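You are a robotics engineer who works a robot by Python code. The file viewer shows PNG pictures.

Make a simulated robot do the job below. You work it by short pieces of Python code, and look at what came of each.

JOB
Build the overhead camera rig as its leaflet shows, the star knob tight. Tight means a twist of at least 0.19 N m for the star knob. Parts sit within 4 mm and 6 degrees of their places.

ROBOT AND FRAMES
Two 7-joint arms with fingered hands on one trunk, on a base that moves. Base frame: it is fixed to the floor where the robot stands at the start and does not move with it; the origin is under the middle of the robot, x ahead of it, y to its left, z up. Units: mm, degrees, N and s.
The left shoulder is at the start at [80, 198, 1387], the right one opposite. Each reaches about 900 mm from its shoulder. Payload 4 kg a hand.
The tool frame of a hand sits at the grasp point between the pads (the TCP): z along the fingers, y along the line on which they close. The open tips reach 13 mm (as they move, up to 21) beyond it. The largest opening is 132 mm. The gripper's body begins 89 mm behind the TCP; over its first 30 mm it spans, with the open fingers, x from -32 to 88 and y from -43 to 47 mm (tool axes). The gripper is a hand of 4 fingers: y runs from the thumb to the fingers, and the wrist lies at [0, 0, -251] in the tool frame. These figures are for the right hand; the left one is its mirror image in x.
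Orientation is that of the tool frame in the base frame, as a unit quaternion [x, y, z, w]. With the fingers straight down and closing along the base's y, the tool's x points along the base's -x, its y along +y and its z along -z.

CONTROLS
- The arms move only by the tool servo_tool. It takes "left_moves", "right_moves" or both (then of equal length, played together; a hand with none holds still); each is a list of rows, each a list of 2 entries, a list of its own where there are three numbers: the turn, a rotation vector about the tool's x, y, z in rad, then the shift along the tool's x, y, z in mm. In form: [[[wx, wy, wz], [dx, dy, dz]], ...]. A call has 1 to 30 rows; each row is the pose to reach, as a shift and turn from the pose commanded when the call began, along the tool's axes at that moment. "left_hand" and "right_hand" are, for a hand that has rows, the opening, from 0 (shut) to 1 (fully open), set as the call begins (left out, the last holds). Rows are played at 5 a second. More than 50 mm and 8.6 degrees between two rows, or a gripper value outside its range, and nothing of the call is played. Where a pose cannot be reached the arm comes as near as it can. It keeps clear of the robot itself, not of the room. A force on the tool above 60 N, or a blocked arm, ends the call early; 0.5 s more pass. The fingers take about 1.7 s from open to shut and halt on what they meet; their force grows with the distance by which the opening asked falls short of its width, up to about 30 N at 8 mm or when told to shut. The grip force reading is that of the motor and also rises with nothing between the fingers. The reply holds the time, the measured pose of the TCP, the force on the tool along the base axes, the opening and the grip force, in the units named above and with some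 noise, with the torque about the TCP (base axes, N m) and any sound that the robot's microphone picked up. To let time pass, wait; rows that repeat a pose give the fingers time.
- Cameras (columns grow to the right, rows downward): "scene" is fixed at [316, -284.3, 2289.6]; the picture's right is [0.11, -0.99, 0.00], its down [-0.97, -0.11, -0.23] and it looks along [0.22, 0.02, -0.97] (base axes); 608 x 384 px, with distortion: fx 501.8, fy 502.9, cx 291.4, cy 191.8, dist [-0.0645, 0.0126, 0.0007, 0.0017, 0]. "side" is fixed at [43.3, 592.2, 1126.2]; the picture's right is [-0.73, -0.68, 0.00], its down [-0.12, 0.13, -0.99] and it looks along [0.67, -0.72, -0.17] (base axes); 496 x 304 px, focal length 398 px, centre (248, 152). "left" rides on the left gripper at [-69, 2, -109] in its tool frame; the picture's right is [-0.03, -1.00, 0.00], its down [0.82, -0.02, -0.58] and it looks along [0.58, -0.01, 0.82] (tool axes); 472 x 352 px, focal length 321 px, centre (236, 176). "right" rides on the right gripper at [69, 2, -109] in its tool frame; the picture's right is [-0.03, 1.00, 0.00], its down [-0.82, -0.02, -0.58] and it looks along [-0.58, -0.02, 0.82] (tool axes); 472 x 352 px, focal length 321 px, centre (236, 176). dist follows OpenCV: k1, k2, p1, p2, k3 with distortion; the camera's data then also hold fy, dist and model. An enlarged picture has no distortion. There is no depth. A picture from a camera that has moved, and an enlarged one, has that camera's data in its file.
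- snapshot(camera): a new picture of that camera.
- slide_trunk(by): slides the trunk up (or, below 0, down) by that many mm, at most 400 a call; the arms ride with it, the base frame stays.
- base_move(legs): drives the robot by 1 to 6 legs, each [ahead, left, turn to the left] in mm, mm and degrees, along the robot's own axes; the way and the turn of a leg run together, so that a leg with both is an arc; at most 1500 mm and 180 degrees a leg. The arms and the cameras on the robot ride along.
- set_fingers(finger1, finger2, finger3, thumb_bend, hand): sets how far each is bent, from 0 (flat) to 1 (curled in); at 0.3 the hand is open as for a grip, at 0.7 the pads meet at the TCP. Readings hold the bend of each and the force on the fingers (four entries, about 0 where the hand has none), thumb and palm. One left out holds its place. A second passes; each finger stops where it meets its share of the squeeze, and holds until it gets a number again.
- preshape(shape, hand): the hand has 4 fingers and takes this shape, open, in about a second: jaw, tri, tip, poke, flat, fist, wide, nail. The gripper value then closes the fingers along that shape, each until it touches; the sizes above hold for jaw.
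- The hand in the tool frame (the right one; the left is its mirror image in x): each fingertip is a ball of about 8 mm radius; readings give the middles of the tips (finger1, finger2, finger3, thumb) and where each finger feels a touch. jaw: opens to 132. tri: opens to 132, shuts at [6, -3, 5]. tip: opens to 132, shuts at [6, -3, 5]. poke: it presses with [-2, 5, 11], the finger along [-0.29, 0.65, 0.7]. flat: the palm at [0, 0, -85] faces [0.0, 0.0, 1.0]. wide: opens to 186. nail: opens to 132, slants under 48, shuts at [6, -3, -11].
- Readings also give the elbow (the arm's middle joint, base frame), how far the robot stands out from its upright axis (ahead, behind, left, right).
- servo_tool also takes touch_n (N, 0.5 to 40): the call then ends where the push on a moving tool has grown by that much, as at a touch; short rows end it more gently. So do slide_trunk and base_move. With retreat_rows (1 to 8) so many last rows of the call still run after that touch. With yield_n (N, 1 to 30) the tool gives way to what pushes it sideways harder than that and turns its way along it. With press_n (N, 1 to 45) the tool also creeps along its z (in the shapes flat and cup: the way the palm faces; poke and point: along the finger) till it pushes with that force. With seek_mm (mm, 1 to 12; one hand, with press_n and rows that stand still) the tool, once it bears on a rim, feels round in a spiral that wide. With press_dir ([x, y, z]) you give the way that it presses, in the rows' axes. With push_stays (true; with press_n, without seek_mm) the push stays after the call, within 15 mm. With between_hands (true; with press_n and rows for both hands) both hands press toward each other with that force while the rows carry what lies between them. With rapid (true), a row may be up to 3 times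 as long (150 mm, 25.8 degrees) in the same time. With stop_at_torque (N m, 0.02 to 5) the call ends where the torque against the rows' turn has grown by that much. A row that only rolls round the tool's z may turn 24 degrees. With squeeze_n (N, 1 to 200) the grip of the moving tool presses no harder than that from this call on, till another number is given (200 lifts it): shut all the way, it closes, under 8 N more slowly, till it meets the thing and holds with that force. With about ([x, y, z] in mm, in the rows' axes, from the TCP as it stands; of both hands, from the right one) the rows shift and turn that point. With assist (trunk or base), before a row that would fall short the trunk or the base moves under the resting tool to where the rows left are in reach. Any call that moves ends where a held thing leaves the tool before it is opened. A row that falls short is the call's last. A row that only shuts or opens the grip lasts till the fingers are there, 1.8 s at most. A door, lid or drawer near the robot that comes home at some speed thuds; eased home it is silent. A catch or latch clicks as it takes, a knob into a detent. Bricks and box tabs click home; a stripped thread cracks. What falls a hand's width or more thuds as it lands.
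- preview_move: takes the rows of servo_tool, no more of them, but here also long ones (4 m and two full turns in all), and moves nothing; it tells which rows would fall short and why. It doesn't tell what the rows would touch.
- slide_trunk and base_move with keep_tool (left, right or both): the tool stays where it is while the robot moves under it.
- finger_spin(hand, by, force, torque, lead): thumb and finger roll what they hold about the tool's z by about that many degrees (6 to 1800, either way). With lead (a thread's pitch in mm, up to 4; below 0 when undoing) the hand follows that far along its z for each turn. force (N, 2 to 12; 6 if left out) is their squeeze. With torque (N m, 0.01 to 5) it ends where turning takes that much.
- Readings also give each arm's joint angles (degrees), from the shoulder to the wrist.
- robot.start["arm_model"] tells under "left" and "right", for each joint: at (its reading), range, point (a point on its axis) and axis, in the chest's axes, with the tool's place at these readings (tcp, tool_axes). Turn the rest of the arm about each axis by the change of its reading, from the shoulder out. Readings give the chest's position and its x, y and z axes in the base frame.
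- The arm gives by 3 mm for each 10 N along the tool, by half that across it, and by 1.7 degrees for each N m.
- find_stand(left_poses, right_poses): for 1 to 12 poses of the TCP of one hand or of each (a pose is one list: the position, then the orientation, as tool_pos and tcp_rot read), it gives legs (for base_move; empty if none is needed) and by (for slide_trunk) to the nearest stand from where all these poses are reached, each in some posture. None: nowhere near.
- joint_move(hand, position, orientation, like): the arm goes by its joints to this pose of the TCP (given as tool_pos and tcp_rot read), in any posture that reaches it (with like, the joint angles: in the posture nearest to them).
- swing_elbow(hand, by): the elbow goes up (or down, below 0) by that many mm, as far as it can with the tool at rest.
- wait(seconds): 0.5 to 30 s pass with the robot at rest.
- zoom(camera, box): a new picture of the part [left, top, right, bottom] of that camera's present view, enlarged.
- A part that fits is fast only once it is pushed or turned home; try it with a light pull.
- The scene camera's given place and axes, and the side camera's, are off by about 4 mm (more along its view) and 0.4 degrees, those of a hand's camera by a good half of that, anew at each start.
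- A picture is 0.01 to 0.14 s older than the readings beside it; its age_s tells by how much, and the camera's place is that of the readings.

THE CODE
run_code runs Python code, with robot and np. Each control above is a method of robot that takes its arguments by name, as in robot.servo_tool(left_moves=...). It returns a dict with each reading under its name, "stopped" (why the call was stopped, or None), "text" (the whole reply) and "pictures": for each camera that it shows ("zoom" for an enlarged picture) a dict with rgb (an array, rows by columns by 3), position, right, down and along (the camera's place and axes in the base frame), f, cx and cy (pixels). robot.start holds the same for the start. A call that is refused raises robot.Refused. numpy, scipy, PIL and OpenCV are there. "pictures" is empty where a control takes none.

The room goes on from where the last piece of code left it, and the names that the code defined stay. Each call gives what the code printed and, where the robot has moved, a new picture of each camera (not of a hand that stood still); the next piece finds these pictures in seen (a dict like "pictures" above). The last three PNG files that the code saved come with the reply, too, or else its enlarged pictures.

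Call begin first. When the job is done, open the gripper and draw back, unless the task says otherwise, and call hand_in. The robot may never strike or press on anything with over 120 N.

Request:
begin()

```text
The code runs in /workdir/runs/start0.
time: 0.0
left_tool_pos: [635.7, 1.5, 1062.6]
left_tcp_rot: [0.0, 1.0, 0.0, 0.0]
left_force: [1.7, 0.0, 0.3]
left_moment: [0.0, -0.01, 0.03]
left_width: 131.8
left_finger_force: 0.0
left_shape: jaw
left_bend: [0.3, 0.3, 0.3, 0.3]
left_finger forces: [0.0, 0.0, 0.0, 0.1, 0.0, 0.0]
left_fingertips: [[-17.6, 73.9, 5.1], [18.2, 73.3, 4.6], [18.7, -74.6, 4.4], [-17.4, -73.4, 5.8]]
left_joint angles: [-19.5, 49.3, 12.1, 51.9, 118.8, 149.2, -131.7]
left_elbow: [355.3, 99.8, 1228.1]
right_tool_pos: [364.8, -329.8, 1008.5]
right_tcp_rot: [0.001, 1.0, 0.002, 0.0]
right_force: [-0.1, 0.5, 0.2]
right_moment: [0.0, 0.0, 0.0]
right_width: 131.9
right_finger_force: 0.0
right_shape: jaw
right_bend: [0.3, 0.3, 0.3, 0.3]
right_finger forces: [0.0, 0.0, 0.1, 0.0, 0.0, 0.1]
right_fingertips: [[17.9, 73.7, 4.7], [-18.7, 74.3, 5.3], [-17.3, -73.3, 4.7], [18.2, -72.9, 5.1]]
right_joint angles: [24.8, -41.0, 79.9, 79.0, 107.0, 162.7, -7.9]
right_elbow: [100.0, -206.9, 1153.0]
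trunk travel left (down, up): [-796.0, 44.0]
robot x, y, heading: [-0.8, -4.2, -0.2]
stands out: [731.0, 275.0, 283.0, 412.0]
chest position: [2.3, -1.0, 1386.7]
chest axes: [[1.0, 0.0, -0.0024], [0.0, 1.0, 0.0009], [0.0024, -0.0009, 1.0]]
at 0 s; pictures: scene, right, left, side
```

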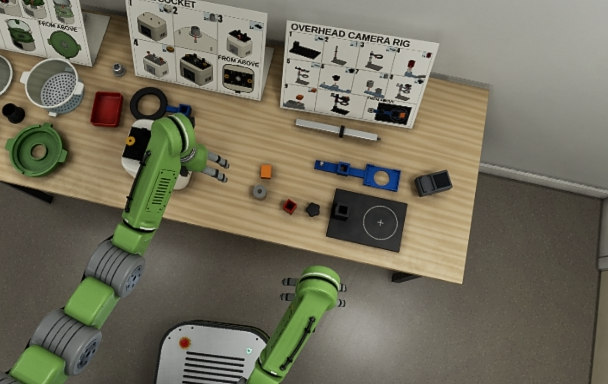

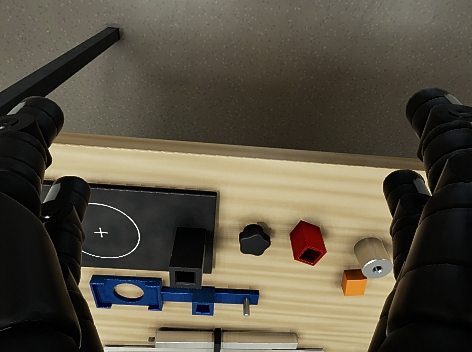

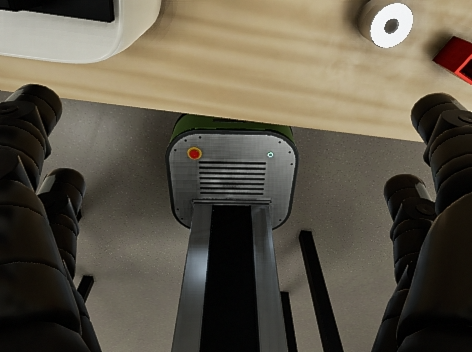

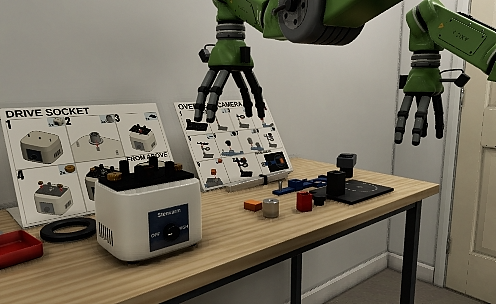

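```python
from PIL import Image
def Z(cam, box, name, scale=1):
    r = robot.zoom(camera=cam, box=box)
    p = r['pictures']['zoom']
    im = Image.fromarray(p['rgb'].astype(np.uint8))
    if scale!=1: im = im.resize((int(im.width*scale), int(im.height*scale)), Image.LANCZOS)
    im.save(name)
    print(name, im.size, {k:v for k,v in p.items() if k!='rgb'})
    return p
a=Z('scene',[275,15,445,135],'a.png',2)
b=Z('scene',[240,110,470,260],'b.png',2)
c=Z('side',[170,95,300,195],'c.png',2)
print(robot.start.keys())
print(robot.start['arm_model'])
```

```text
a.png (1216, 768) {'position': array([ 316. , -284.3, 2289.6]), 'right': array([ 0.1089, -0.994 ,  0.    ]), 'down': array([-0.9685, -0.1061, -0.2253]), 'along': array([ 0.2239,  0.0245, -0.9743]), 'f': 1577.5, 'cx': 85.7, 'cy': 562.3, 'age_s': 0.104}
b.png (1216, 768) {'position': array([ 316. , -284.3, 2289.6]), 'right': array([ 0.1089, -0.994 ,  0.    ]), 'down': array([-0.9685, -0.1061, -0.2253]), 'along': array([ 0.2239,  0.0245, -0.9743]), 'f': 1276.5, 'cx': 140.6, 'cy': 209.6, 'age_s': 0.104}
c.png (992, 608) {'position': array([  43.3,  592.2, 1126.2]), 'right': array([-0.7323, -0.681 ,  0.    ]), 'down': array([-0.1167,  0.1255, -0.9852]), 'along': array([ 0.6709, -0.7214, -0.1713]), 'f': 1208.7, 'cx': 287.5, 'cy': 173.3, 'age_s': 0.06}
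dict_keys(['stopped', 'text', 'time', 'left_tool_pos', 'left_tcp_rot', 'left_force', 'left_moment', 'left_width', 'left_finger_force', 'left_shape', 'left_bend', 'left_finger forces', 'left_fingertips', 'left_joint angles', 'left_elbow', 'right_tool_pos', 'right_tcp_rot', 'right_force', 'right_moment', 'right_width', 'right_finger_force', 'right_shape', 'right_bend', 'right_finger forces', 'right_fingertips', 'right_joint angles', 'right_elbow', 'trunk travel left (down, up)', 'robot x, y, heading', 'stands out', 'chest position', 'chest axes', 'pictures', 'arm_model'])
{'left': {'at': [-19.49, 49.28, 12.07, 51.92, 118.84, 149.17, -131.65], 'range': [[-107.0, 107.0], [-66.0, 124.0], [-26.0, 95.0], [2.0, 147.0], [-164.0, 164.0], [-164.0, 164.0], [-172.0, 172.0]], 'point': [[76.5, 198.8, 100.2], [76.7, 198.7, 0.2], [196.9, 156.2, -109.1], [352.3, 101.2, -157.6], [450.2, 66.5, -151.8], [629.7, 3.0, -69.4], [630.0, 2.9, -139.4]], 'axis': [[-0.0024, 0.0009, 1.0], [-0.3337, -0.9427, 0.0], [-0.3337, -0.9427, 0.0], [-0.3337, -0.9427, 0.0], [-0.8651, 0.3062, -0.3974], [-0.5775, 0.6475, 0.4973], [-0.0039, 0.0009, 1.0]], 'slides': [False, False, False, False, False, False, False], 'tcp': [630.7, 2.8, -320.7], 'tool_axes': [[-1.0, 0.0, -0.0039], [0.0, 1.0, -0.0009], [0.0039, -0.0009, -1.0]]}, 'right': {'at': [24.85, -40.95, 79.85, 78.96, 106.97, 162.71, -7.9], 'range': [[-107.0, 107.0], [-66.0, 124.0], [-26.0, 95.0], [2.0, 147.0], [-164.0, 164.0], [-164.0, 164.0], [-172.0, 172.0]], 'point': [[76.4, -196.2, 100.5], [76.7, -196.3, 0.5], [-22.9, -150.2, -126.6], [98.5, -206.4, -234.4], [192.1, -249.7, -220.3], [358.3, -326.7, -122.9], [358.6, -326.8, -192.9]], 'axis': [[0.0024, -0.0009, -1.0], [-0.4202, -0.9074, -0.0002], [-0.4202, -0.9074, -0.0002], [-0.4202, -0.9074, -0.0002], [0.8012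, -0.3711, 0.4695], [0.8598, -0.1195, -0.4964], [0.0043, -0.0008, -1.0]], 'slides': [False, False, False, False, False, False, False], 'tcp': [359.4, -326.9, -374.3], 'tool_axes': [[-1.0, 0.0001, -0.0043], [0.0001, 1.0, -0.0008], [0.0043, -0.0008, -1.0]]}}
at 0 s; pictures: a.png, b.png, c.png
```

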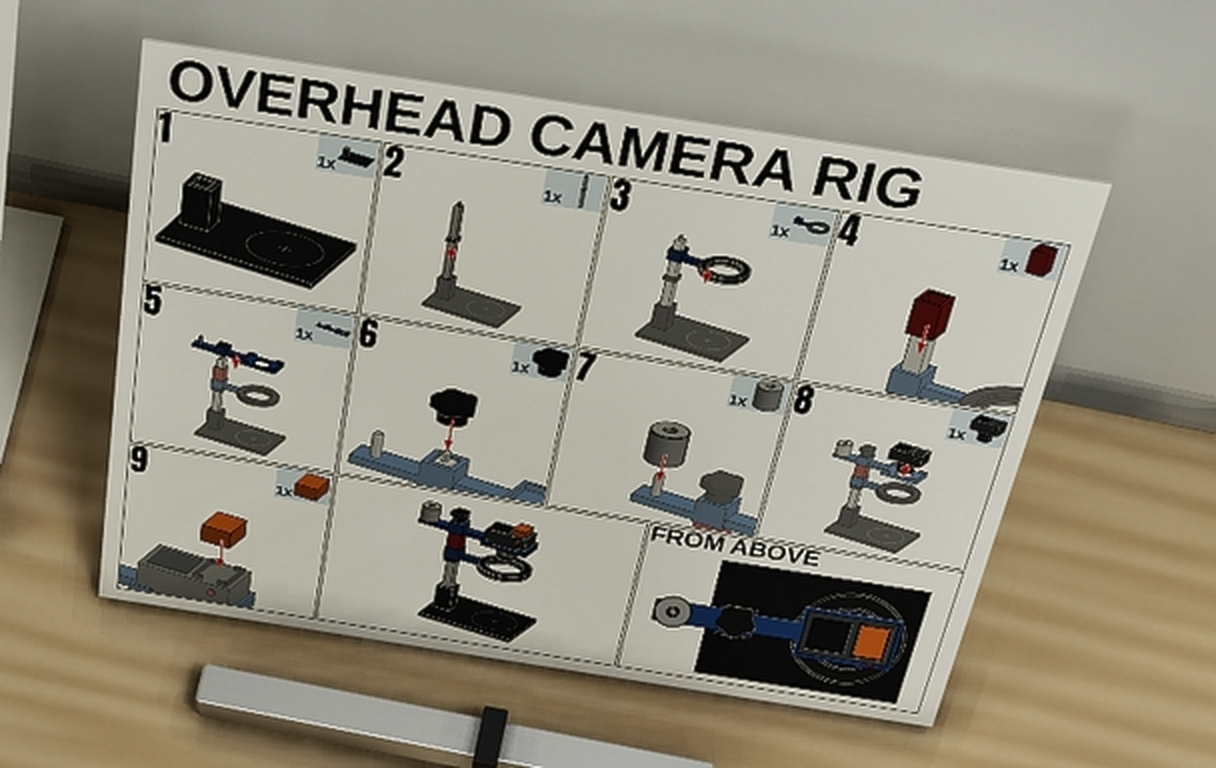

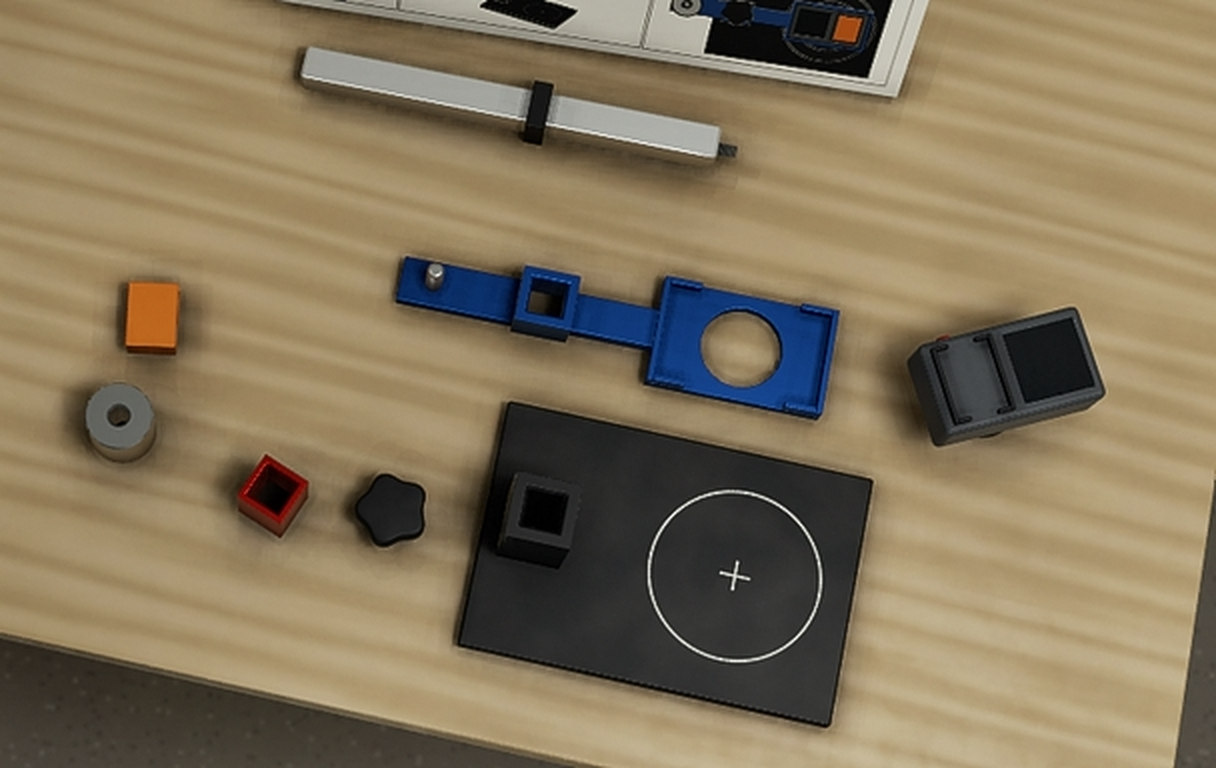

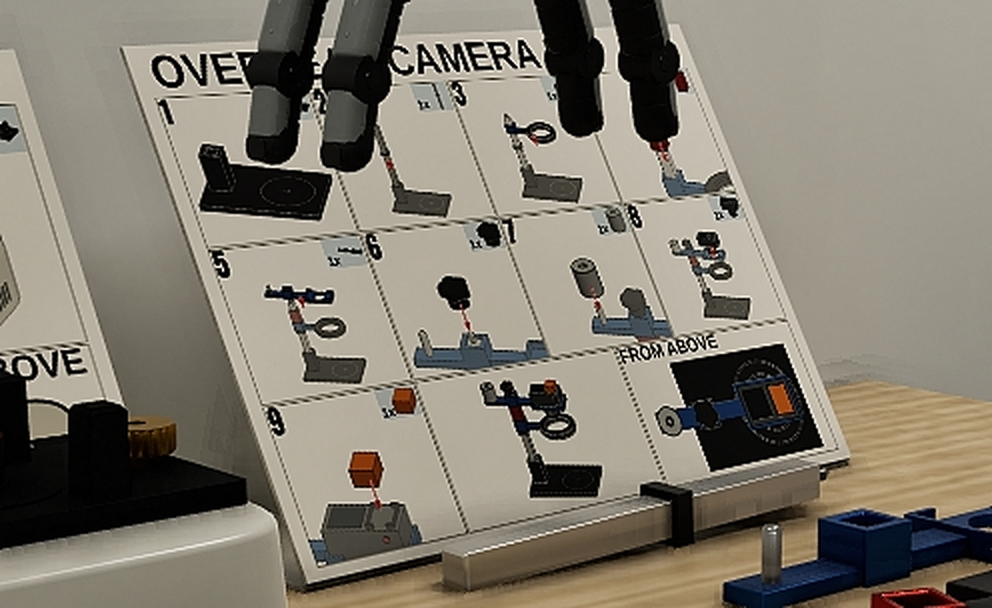

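```python
def Zs(cam, boxes, name, cols=2, scale=1):
    ims=[]
    for b in boxes:
        p=robot.zoom(camera=cam, box=b)['pictures']['zoom']
        ims.append(Image.fromarray(p['rgb'].astype(np.uint8)))
    w,h=ims[0].size
    rows=(len(ims)+cols-1)//cols
    o=Image.new('RGB',(w*cols,h*rows))
    for i,im in enumerate(ims): o.paste(im,((i%cols)*w,(i//cols)*h))
    if scale!=1: o=o.resize((int(o.width*scale),int(o.height*scale)),Image.LANCZOS)
    o.save(name)
Zs('scene',[[280,28,360,78],[350,35,435,88],[278,55,358,110],[345,70,430,125]],'a.png',2,1.3)
p=Z('scene',[110,70,230,200],'b.png',2)
p=Z('side',[230,135,400,235],'c.png',2)
```

```text
b.png (1216, 768) {'position': array([ 316. , -284.3, 2289.6]), 'right': array([ 0.1089, -0.994 ,  0.    ]), 'down': array([-0.9685, -0.1061, -0.2253]), 'along': array([ 0.2239,  0.0245, -0.9743]), 'f': 1465.1, 'cx': 662.5, 'cy': 359.8, 'age_s': 0.104}
c.png (992, 608) {'position': array([  43.3,  592.2, 1126.2]), 'right': array([-0.7323, -0.681 ,  0.    ]), 'down': array([-0.1167,  0.1255, -0.9852]), 'along': array([ 0.6709, -0.7214, -0.1713]), 'f': 1160.0, 'cx': 52.5, 'cy': 55.7, 'age_s': 0.06}
at 0 s; pictures: a.png, b.png, c.png
```

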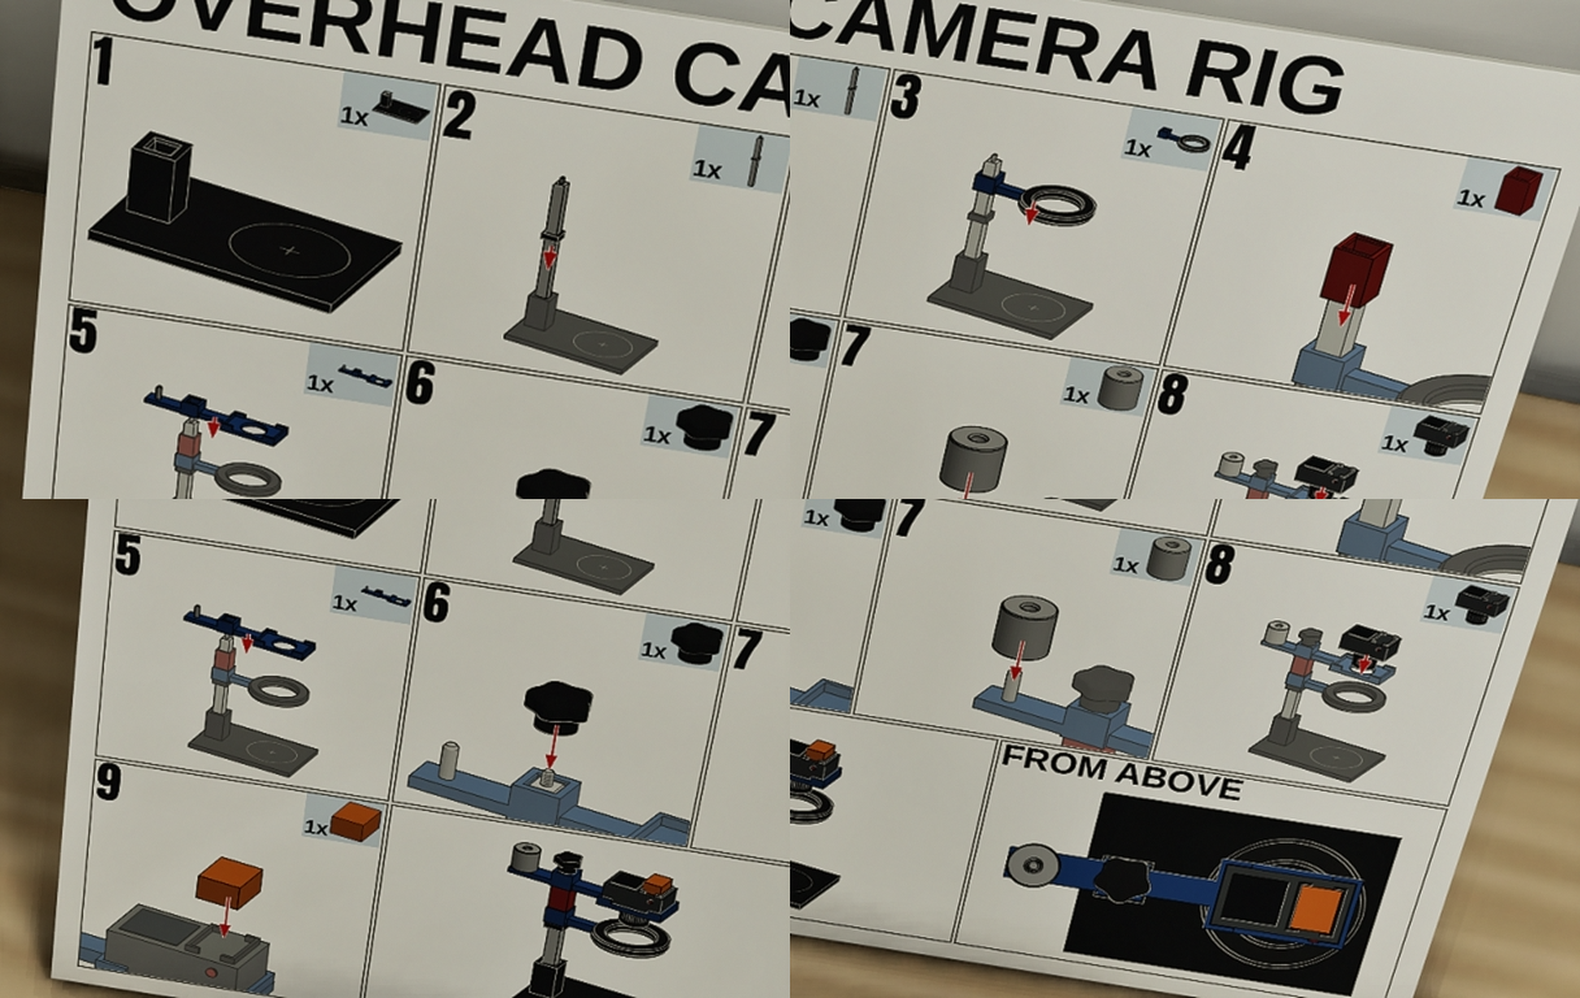

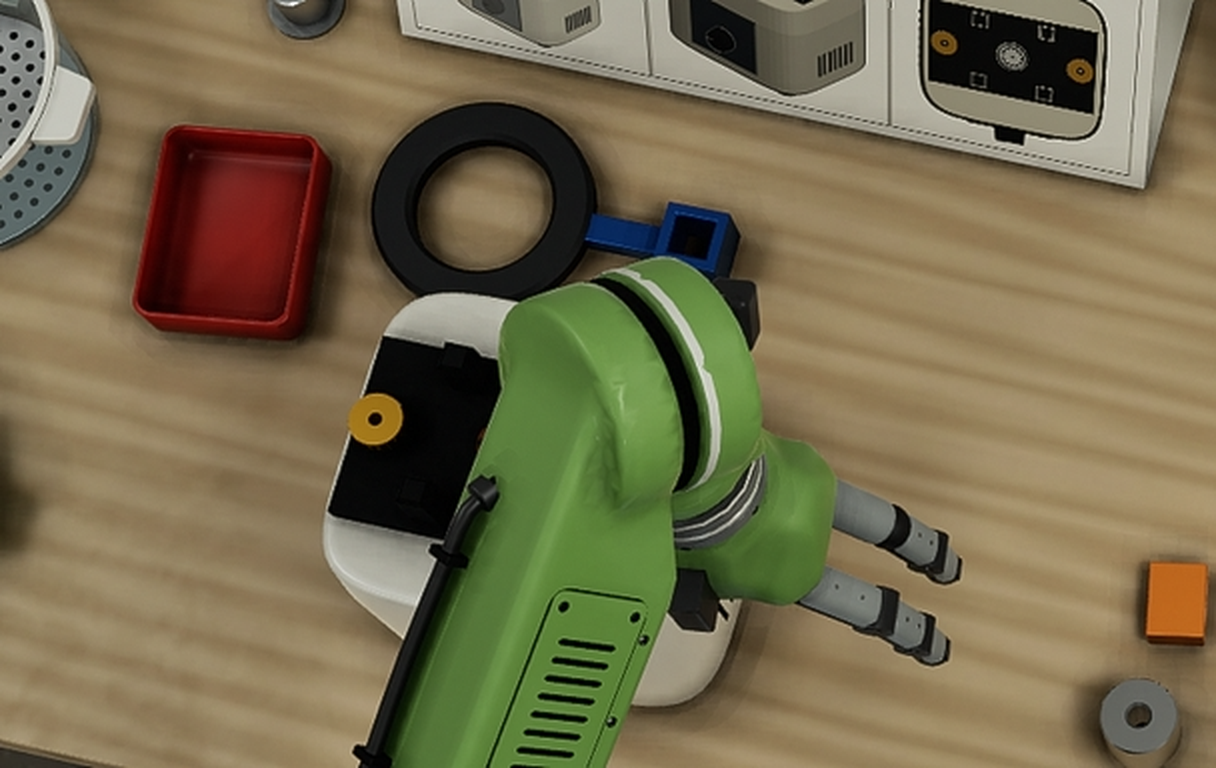

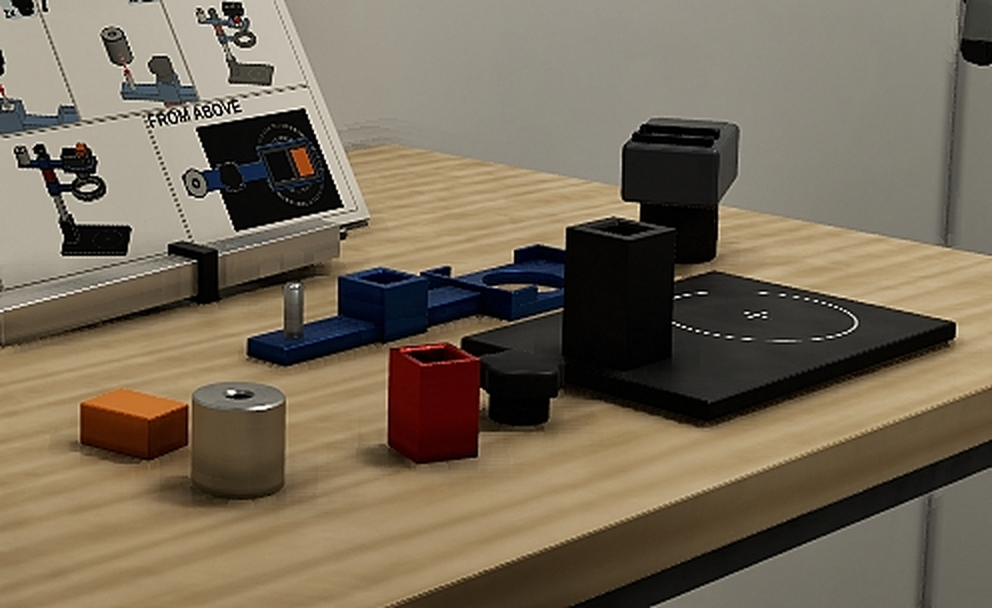

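```python
import numpy as np, cv2
from scipy.spatial.transform import Rotation as Rot
from PIL import Image, ImageDraw
np.set_printoptions(precision=2, suppress=True)
def ray(p,u,v):
    if p.get('dist') is not None and np.any(np.array(p['dist'])!=0):
        K=np.array([[p['f'],0,p['cx']],[0,p.get('fy',p['f']),p['cy']],[0,0,1.]])
        x,y=cv2.undistortPoints(np.array([[[u,v]]],float),K,np.array(p['dist'],float))[0,0]
    else:
        x=(u-p['cx'])/p['f']; y=(v-p['cy'])/p['f']
    d=np.array(p['along'])+x*np.array(p['right'])+y*np.array(p['down'])
    return np.array(p['position'],float), d/np.linalg.norm(d)
def onz(p,u,v,z):
    o,d=ray(p,u,v); return o+d*(z-o[2])/d[2]
def tri(*obs):
    A=np.zeros((3,3));b=np.zeros(3);rs=[]
    for p,u,v in obs:
        o,d=ray(p,u,v);M=np.eye(3)-np.outer(d,d);A+=M;b+=M@o;rs.append((o,M))
    x=np.linalg.solve(A,b)
    return x,np.array([np.linalg.norm(M@(x-o)) for o,M in rs])
def proj(p,X):
    X=np.atleast_2d(X)-np.array(p['position'])
    z=X@np.array(p['along'])
    return np.stack([p['cx']+p['f']*(X@np.array(p['right']))/z,p['cy']+p['f']*(X@np.array(p['down']))/z],1)
def Z(cam, box, name, scale=2):
    r = robot.zoom(camera=cam, box=[int(round(x)) for x in box])
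    p = dict(r['pictures']['zoom'])
    im = Image.fromarray(p['rgb'].astype(np.uint8))
    if scale!=1:
        im = im.resize((int(im.width*scale), int(im.height*scale)), Image.LANCZOS)
        p['f']*=scale; p['cx']*=scale; p['cy']*=scale; p['rgb']=np.array(im)
    if name: im.save(name)
    return p
sb=Z('scene',[240,110,470,260],'b.png')
sc=Z('side',[230,135,400,235],'c.png')
rz=Z('right',[60,170,400,352],'d.png')
print({k:v for k,v in robot.start['pictures']['scene'].items() if k!='rgb'})
print('cross',tri((sb,735,575),(sc,756,315)))
print('weight top',tri((sb,119,415),(sc,238,394)))
print('pin top',tri((sb,435,269),(sc,293,284)))
print('socket top',tri((sb,544,506),(sc,621,226)))
print('red top',tri((sb,272,490),(sc,433,352)))
print('orange top',tri((sb,152,313),(sc,134,405)))
```

```text
{'position': array([ 316. , -284.3, 2289.6]), 'right': array([ 0.11, -0.99,  0.  ]), 'down': array([-0.97, -0.11, -0.23]), 'along': array([ 0.22,  0.02, -0.97]), 'f': 501.8, 'cx': 291.4, 'cy': 191.8, 'fy': 502.9, 'dist': array([-0.06,  0.01,  0.  ,  0.  ,  0.  ]), 'model': 'radial', 'age_s': 0.104}
cross (array([ 597.75, -519.6 ,  808.44]), array([6.2, 6.2]))
weight top (array([ 647.43, -149.6 ,  836.15]), array([6.2, 6.2]))
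pin top (array([ 756.7 , -325.15,  833.49]), array([5.99, 5.99]))
socket top (array([ 612.01, -399.29,  874.44]), array([5.15, 5.15]))
red top (array([ 612.14, -243.71,  842.07]), array([6.69, 6.69]))
orange top (array([ 716.5 , -159.5 ,  814.55]), array([6.08, 6.08]))
at 0 s; pictures: b.png, c.png, d.png
```

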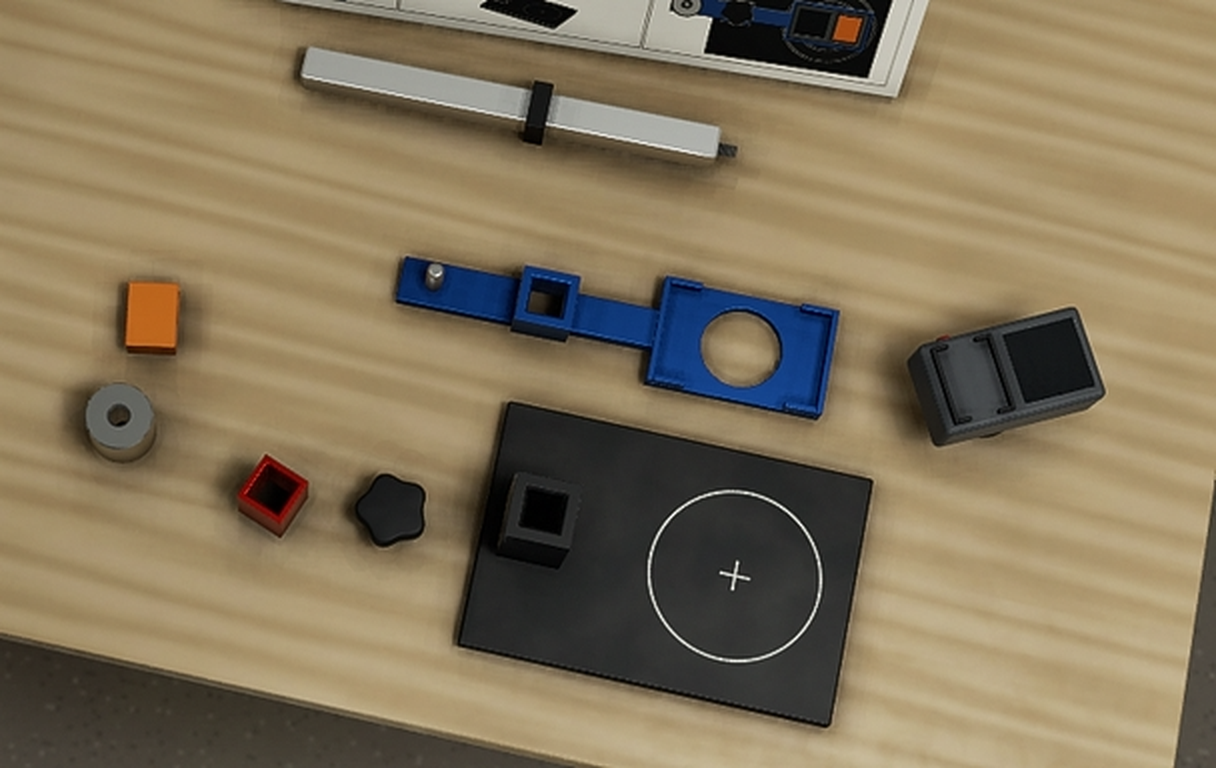

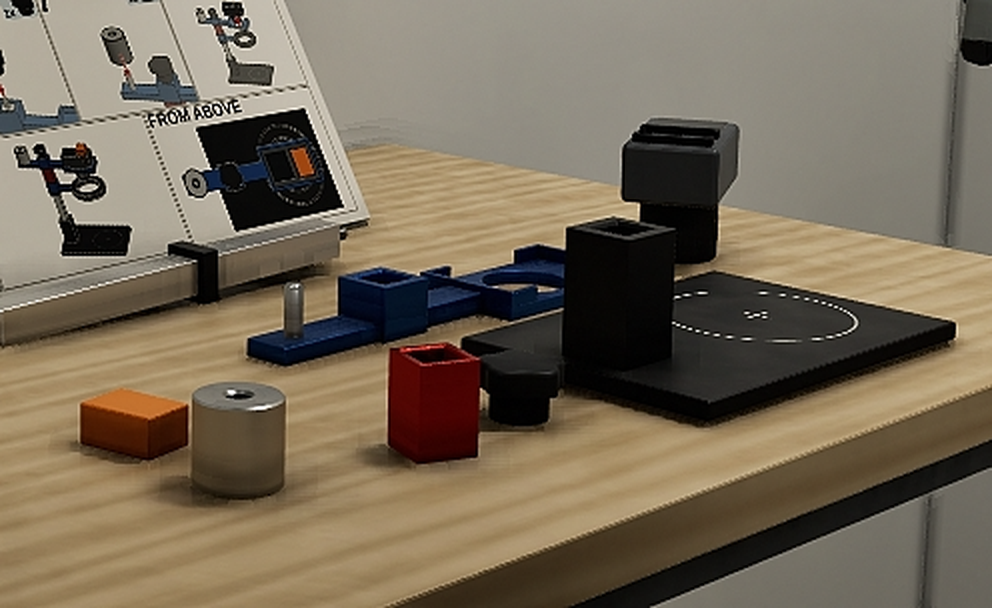

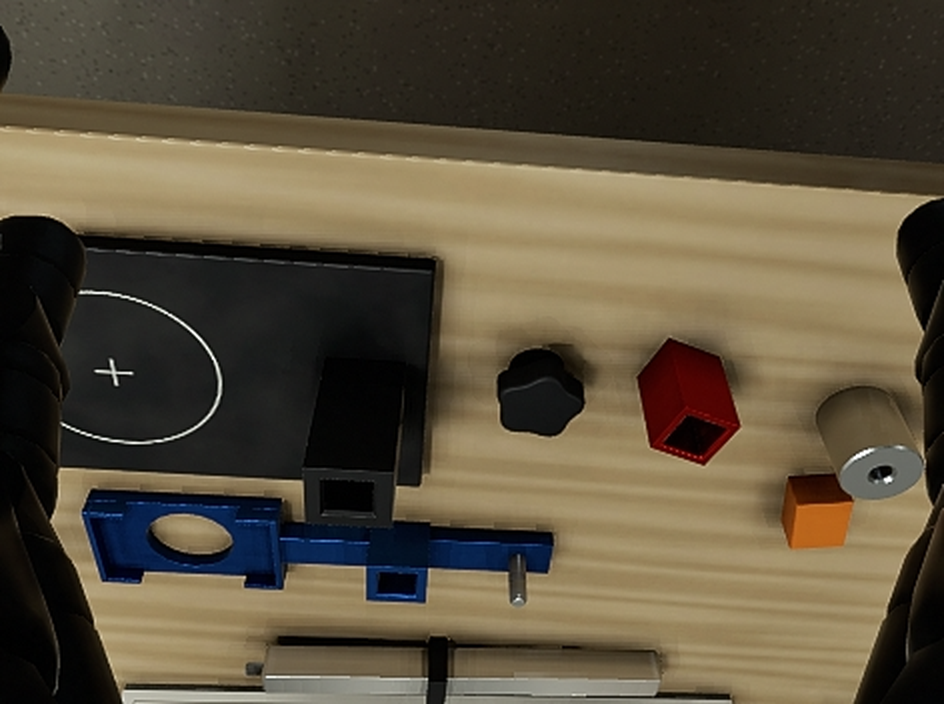

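```python
import time
S={'r':robot.start}
def upd(r):
    if r.get('right_tool_pos') is not None: S['r']=r
    return r
def pose(h,r=None):
    r=r or S['r']; return np.array(r[h+'_tool_pos'],float), Rot.from_quat(r[h+'_tcp_rot'])
def show(h,r=None,extra=False):
    r=r or S['r']; p,R=pose(h,r); M=R.as_matrix()
    print(f"t={r['time']} {h} pos",p,'x',np.round(M[:,0],3).tolist(),'z',np.round(M[:,2],3).tolist(),'F',r[h+'_force'],'M',r[h+'_moment'],'w',r[h+'_width'],'g',r[h+'_finger_force'],'stop',r['stopped'])
    if extra: print('  joints',r[h+'_joint angles'],'elbow',r[h+'_elbow'],'tips',r[h+'_fingertips'],'ff',r[h+'_finger forces'],'base',r['robot x, y, heading'],'chest',r['chest position'])
def Rxz(x,z):
    z=np.array(z,float);z/=np.linalg.norm(z);x=np.array(x,float);x-=z*(x@z);x/=np.linalg.norm(x)
    return Rot.from_matrix(np.stack([x,np.cross(z,x),z],1))
def Rdown(deg):
    # fingers down, tool x pointing along base azimuth deg
    a=np.radians(deg); return Rxz([np.cos(a),np.sin(a),0],[0,0,-1])
def mkrows(h,p1,R1=None,step=40,astep=7.5,n=None):
    p0,R0=pose(h)
    if R1 is None: R1=R0
    d=R0.inv().apply(np.array(p1,float)-p0); w=(R0.inv()*R1).as_rotvec()
    if n is None: n=int(max(1,np.ceil(np.linalg.norm(d)/step),np.ceil(np.degrees(np.linalg.norm(w))/astep)))
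    return [[(w*k/n).tolist(),(d*k/n).tolist()] for k in range(1,n+1)]
def servo(h,rows,grip=None,**kw):
    a={h+'_moves':rows}
    if grip is not None: a[h+'_hand']=float(grip)
    return upd(robot.servo_tool(**a,**kw))
def go(h,p1,R1=None,step=40,astep=7.5,grip=None,hold=0,quiet=False,**kw):
    if R1 is None: R1=pose(h)[1]
    while True:
        rows=mkrows(h,p1,R1,step,astep)
        if len(rows)+hold<=30: break
        r=servo(h,rows[:min(30,len(rows)-1)],grip,**kw)
        if r['stopped']: show(h); return r
    r=servo(h,rows+[rows[-1]]*hold,grip,**kw)
    if not quiet: show(h)
    e=np.linalg.norm(pose(h)[0]-p1); ea=np.degrees((pose(h)[1].inv()*R1).magnitude())
    if (e>3 or ea>1.5) and not r['stopped']: print('  !! off',round(e,1),round(ea,1), r['text'][:300])
    return r
def mv(h,d,step=20,**kw):
    return go(h,pose(h)[0]+np.array(d,float),None,step=step,**kw)
def prev(h,p1,R1=None):
    rows=mkrows(h,p1,R1,step=100,astep=15)
    r=robot.preview_move(**{h+'_moves':rows}); print(r['text']); return r
go('left',[480,120,1150])
go('right',[380,-330,1130])
r=upd(robot.base_move(legs=[[200,-130,0]])); print(r['text'])
```

```text
t=1.6 left pos [ 519.5   91.3 1128.2] x [-1.0, -0.0, 0.002] z [-0.002, 0.002, -1.0] F [-0.2, -0.4, 0.4] M [0.0, -0.04, 0.01] w 131.8 g 0.2 stop None
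  !! off 53.5 0.2 time: 1.6
left_tool_pos: [519.5, 91.3, 1128.2]
left_tcp_rot: [0.0, 1.0, 0.001, -0.001]
left_force: [-0.2, -0.4, 0.4]
left_moment: [0.0, -0.04, 0.01]
left_width: 131.8
left_finger_force: 0.2
left_shape: jaw
left_bend: [0.3, 0.3, 0.3, 0.3]
left_finger forces: [0.1, 0.1, 0.1, 0.0, 0.0, 0.0]
left_finger
t=3.0 right pos [ 367.1 -328.5 1044. ] x [-1.0, 0.002, 0.002] z [-0.002, 0.004, -1.0] F [-0.6, 0.0, -0.3] M [0.0, 0.02, 0.0] w 131.9 g 0.0 stop None
  !! off 87.0 0.0 time: 3.0
left_tool_pos: [518.9, 91.5, 1129.6]
left_tcp_rot: [0.0, 1.0, 0.001, -0.001]
left_force: [0.7, 0.8, 0.1]
left_moment: [0.02, 0.02, 0.01]
left_width: 131.8
left_finger_force: 0.1
left_shape: jaw
left_bend: [0.3, 0.3, 0.3, 0.3]
left_finger forces: [0.0, 0.0, 0.0, 0.1, 0.0, 0.0]
left_fingerti
time: 5.4
left_tool_pos: [719.8, -35.5, 1129.2]
left_tcp_rot: [-0.002, 1.0, 0.001, -0.001]
left_force: [1.1, 0.6, 0.1]
left_moment: [0.01, -0.01, -0.01]
left_width: 131.8
left_finger_force: 0.1
left_shape: jaw
left_bend: [0.3, 0.3, 0.3, 0.3]
left_finger forces: [0.0, 0.1, 0.1, 0.0, 0.0, 0.0]
left_fingertips: [[-17.6, 73.9, 5.1], [18.2, 73.3, 4.6], [18.7, -74.6, 4.4], [-17.4, -73.4, 5.8]]
left_joint angles: [-13.6, -1.6, 90.2, 29.7, 104.6, 165.1, -151.7]
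left_elbow: [437.6, 30.3, 1271.5]
right_tool_pos: [568.8, -456.8, 1042.3]
right_tcp_rot: [-0.002, 1.0, 0.002, -0.002]
right_force: [0.2, 0.2, -0.2]
right_moment: [0.02, 0.0, 0.01]
right_width: 131.9
right_finger_force: 0.1
right_shape: jaw
right_bend: [0.3, 0.3, 0.3, 0.3]
right_finger forces: [0.0, 0.0, 0.0, 0.0, 0.0, 0.0]
right_fingertips: [[17.9, 73.7, 4.7], [-18.7, 74.3, 5.3], [-17.3, -73.3, 4.7], [18.2, -72.9, 5.1]]
right_joint angles: [24.5, -42.5, 85.3, 75.5, 104.8, 165.0, -9.8]
right_elbow: [304.2, -336.2, 1185.1]
trunk travel left (down, up): [-814.0, 26.0]
robot x, y, heading: [198.6, -129.8, 0.1]
stands out: [616.0, 275.0, 278.0, 412.0]
chest position: [203.9, -131.4, 1404.4]
chest axes: [[1.0, 0.0034, -0.0034], [-0.0034, 1.0, 0.0015], [0.0034, -0.0015, 1.0]]
at 5 s; pictures: scene, right, left, side
```

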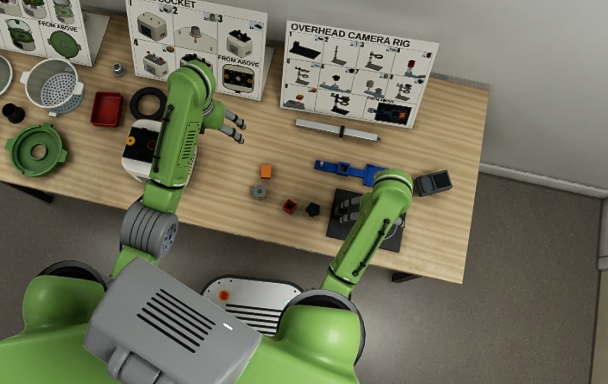

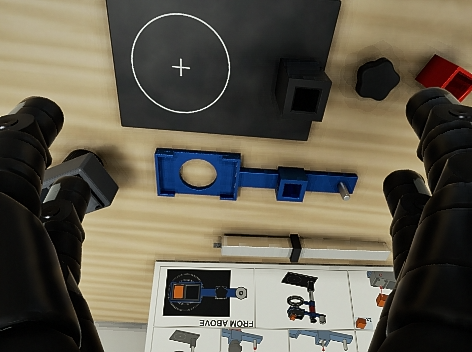

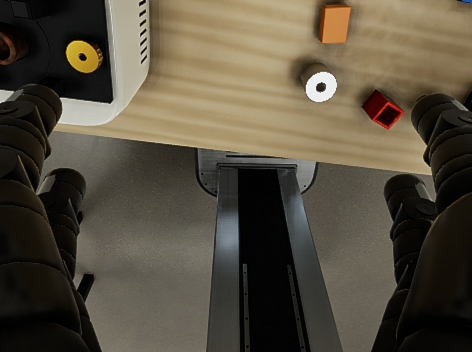

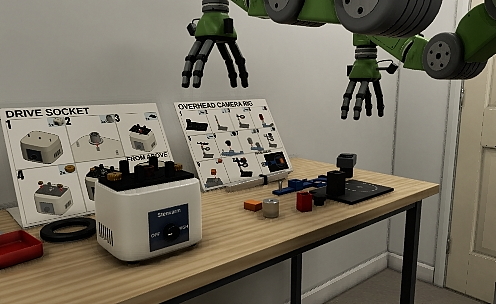

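```python
from scipy.optimize import least_squares
AM=robot.start['arm_model']
def fk_chest(h,q,pts=False):
    m=AM[h]; p=np.array(m['tcp'],float); M=np.array(m['tool_axes'],float).T
    P=np.array(m['point'],float).copy()
    for i in range(6,-1,-1):
        a=np.array(m['axis'][i],float);a/=np.linalg.norm(a);c=np.array(m['point'][i],float)
        Q=Rot.from_rotvec(a*np.radians(q[i]-m['at'][i])).as_matrix()
        p=c+Q@(p-c); M=Q@M
        if pts: P[i+1:]=c+(P[i+1:]-c)@Q.T
    return (p,M,P) if pts else (p,M)
def chest(r=None):
    r=r or S['r']; return np.array(r['chest position'],float), np.array(r['chest axes'],float).T
def fk(h,q,ch=None):
    c,C=ch or chest(); p,M=fk_chest(h,q); return c+C@p, C@M
for h in ['left','right']:
    p,M=fk(h,S['r'][h+'_joint angles']); print(p,pose(h)[0],np.degrees((Rot.from_matrix(M).inv()*pose(h)[1]).magnitude()))
def ik(h,p,R,q0=None,ch=None,margin=3):
    q0=np.array(S['r'][h+'_joint angles'] if q0 is None else q0,float)
    rg=np.array(AM[h]['range']); lo=rg[:,0]+margin; hi=rg[:,1]-margin
    ch=ch or chest(); Rm=R.as_matrix()
    def f(q):
        pp,M=fk(h,q,ch)
        return np.r_[pp-p,300*Rot.from_matrix(Rm.T@M).as_rotvec(),0.01*(q-q0)]
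    s=least_squares(f,np.clip(q0,lo+.01,hi-.01),bounds=(lo,hi),max_nfev=60)
    return s.x,np.linalg.norm(s.fun[:6])
def CH(x,y,z,hd=0): return (np.array([x,y,z],float),Rot.from_euler('z',hd,degrees=True).as_matrix())
t=time.time()
ch=CH(0,0,1430)
for z in [810,900,1000,1050,1100,1150,1200]:
    print(z,[ (x,int(ik('right',np.array([x,-250,z]),Rdown(180),ch=ch)[1])) for x in [300,400,500,600,650,700,750]])
print(time.time()-t)
```

```text
[ 717.12  -36.23 1129.84] [ 719.8  -35.5 1129.2] 0.060136428968610135
[ 566.07 -455.8  1042.94] [ 568.8 -456.8 1042.3] 0.24490748171788732
810 [(300, 0), (400, 0), (500, 0), (600, 0), (650, 30), (700, 65), (750, 101)]
900 [(300, 0), (400, 0), (500, 0), (600, 0), (650, 0), (700, 30), (750, 67)]
1000 [(300, 0), (400, 0), (500, 0), (600, 0), (650, 0), (700, 2), (750, 40)]
1050 [(300, 0), (400, 0), (500, 0), (600, 0), (650, 0), (700, 0), (750, 31)]
1100 [(300, 25), (400, 13), (500, 0), (600, 0), (650, 0), (700, 0), (750, 25)]
1150 [(300, 60), (400, 49), (500, 12), (600, 0), (650, 0), (700, 0), (750, 22)]
1200 [(300, 94), (400, 85), (500, 44), (600, 0), (650, 0), (700, 0), (750, 22)]
7.222782373428345
at 5 s; pictures: none, as the robot has not moved
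```

```python
MOUNT={'right':(np.array([69,2,-109.]),np.array([-0.58,-0.02,0.82])),'left':(np.array([-69,2,-109.]),np.array([0.58,-0.01,0.82]))}
def lookpose(h,target,R,dist):
    c,a=MOUNT[h]; a=a/np.linalg.norm(a)
    return np.array(target,float)-R.apply(c+a*dist)
def Rtilt(h,az,tilt):
    # fingers down with tool x at azimuth az; tilt>0 turns the camera towards straight down
    return Rdown(az)*Rot.from_euler('y',tilt if h=='right' else -tilt,degrees=True)
def zoom_at(cam,X,rad,name=None,scale=1):
    p=robot.snapshot(camera=cam)['pictures'][cam]
    uv=proj(p,X)[0]; d=(np.array(X)-p['position'])@p['along']; r=rad*p['f']/d
    H,W=p['rgb'].shape[:2]; rx=r*W/H
    x0=np.clip(uv[0]-rx,0,max(0,W-2*rx)); y0=np.clip(uv[1]-r,0,max(0,H-2*r))
    return Z(cam,[x0,y0,min(W,x0+2*rx),min(H,y0+2*r)],name,scale)
C0=np.array([597,-520,809.])
views=[]
for az,tilt,dist in [(180,0,330),(180,25,290),(130,10,300),(230,10,300),(90,20,300),(270,20,300)]:
    R=Rtilt('right',az,tilt); p=lookpose('right',C0,R,dist)
    q,e=ik('right',p,R); print(az,tilt,p,q,round(e,1))
```

```text
180 0 [ 475.47 -515.43  969.36] [ 44.25 -45.99  67.03  90.25 122.46 144.73 -11.6 ] 0.0
180 25 [ 561.76 -516.23  966.35] [ 26.22 -15.12  79.85  30.44  96.45 161.   -10.95] 0.0
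130 10 [ 549.25 -456.91  960.91] [ 29.02 -32.77  68.73  72.14 112.55 161.    41.25] 0.0
230 10 [ 543.16 -577.98  960.91] [ 37.01 -29.53  73.02  62.19 119.68 134.38 -49.58] 0.0
90 20 [ 600.97 -468.55  972.32] [ 35.57 -19.62  65.79  60.54 126.8  161.    80.05] 0.0
270 20 [ 593.03 -571.45  972.32] [ 27.07 -33.11  74.44  64.32 122.28 118.14 -70.1 ] 0.0
at 5 s; pictures: none, as the robot has not moved
```

```python
def go(h,p1,R1=None,step=40,astep=7.5,grip=None,hold=0,quiet=False,**kw):
    if R1 is None: R1=pose(h)[1]
    p1=np.array(p1,float)
    while True:
        rows=mkrows(h,p1,R1,step,astep)
        if len(rows)+hold<=30: break
        r=servo(h,rows[:min(30,len(rows)-1)],grip,**kw)
        if r['stopped'] or 'short' in r['text']: show(h); print(tail(r)); return r
    r=servo(h,rows+[rows[-1]]*hold,grip,**kw)
    if not quiet: show(h)
    e=np.linalg.norm(pose(h)[0]-p1); ea=np.degrees((pose(h)[1].inv()*R1).magnitude())
    if (e>3 or ea>1.5) and not r['stopped']: print('  !! off',round(e,1),round(ea,1))
    t=tail(r)
    if t: print('  ',t)
    return r
STD=('time:','left_','right_','trunk travel','robot x','stands out','chest ')
def tail(r): return ' | '.join(l for l in r['text'].split('\n') if not l.startswith(STD))
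views=[];full=[]
for az,tilt,dist in [(180,0,330),(130,10,300),(90,20,300),(180,22,290),(230,10,300),(270,20,300)]:
    R=Rtilt('right',az,tilt); p=lookpose('right',C0,R,dist)
    r=go('right',p,R,hold=2)
    views.append(zoom_at('right',C0,68)); full.append(Z('right',[0,0,472,352],None,1))
def sheet(ps,name,cols=3,scale=1):
    ims=[Image.fromarray(np.asarray(p['rgb'] if isinstance(p,dict) else p).astype(np.uint8)) for p in ps]
    w=max(i.width for i in ims);h=max(i.height for i in ims); o=Image.new('RGB',(w*cols,h*((len(ims)+cols-1)//cols)))
    for i,im in enumerate(ims): o.paste(im,((i%cols)*w,(i//cols)*h))
    if scale!=1: o=o.resize((int(o.width*scale),int(o.height*scale)),Image.LANCZOS)
    o.save(name)
sheet(views,'a.png'); sheet(full,'b.png')
```

```text
t=6.4 right pos [ 567.5 -456.8 1042.5] x [-1.0, -0.004, 0.002] z [-0.002, 0.002, -1.0] F [0.3, 0.5, 0.0] M [0.0, -0.01, 0.01] w 131.9 g 0.0 stop None
  !! off 131.4 0.3
   right hand out of reach, approached as far as the arm can: row 1 (row 1: the arm would meet the robot's body; short by 33.0 mm and 0.0 degrees) | right joints allow a turn about the tool's z of: [180.0, 0.0]
t=8.2 right pos [ 549.3 -457.3  960.1] x [-0.629, 0.757, 0.179] z [-0.117, 0.136, -0.984] F [0.2, -0.5, -0.4] M [-0.01, 0.01, 0.02] w 131.9 g 0.0 stop None
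   right joints allow a turn about the tool's z of: [130.0, -60.0]
t=9.9 right pos [ 602.4 -467.   973.8] x [-0.002, 0.94, 0.34] z [0.003, 0.34, -0.94] F [-0.4, -0.1, -1.0] M [-0.01, 0.02, -0.02] w 131.9 g 0.0 stop None
   right joints allow a turn about the tool's z of: [90.0, -270.0]
t=12.8 right pos [ 552.9 -515.6  963.8] x [-0.93, -0.006, 0.368] z [-0.368, -0.001, -0.93] F [0.4, 0.0, 0.3] M [0.02, -0.02, -0.02] w 131.9 g 0.0 stop None
   right joints allow a turn about the tool's z of: [180.0, -180.0]
t=14.9 right pos [ 542.3 -578.8  961. ] x [-0.633, -0.754, 0.177] z [-0.116, -0.133, -0.984] F [-0.3, -0.3, -0.5] M [-0.02, 0.0, -0.01] w 131.9 g 0.0 stop None
   right joints allow a turn about the tool's z of: [240.0, -130.0]
t=16.7 right pos [ 594.1 -571.9  972.5] x [0.001, -0.939, 0.344] z [-0.004, -0.344, -0.939] F [0.5, 0.0, -0.5] M [-0.03, 0.0, 0.01] w 131.9 g 0.0 stop None
   right joints allow a turn about the tool's z of: [260.0, -100.0]
at 17 s; pictures: scene, right, side, a.png, b.png
```

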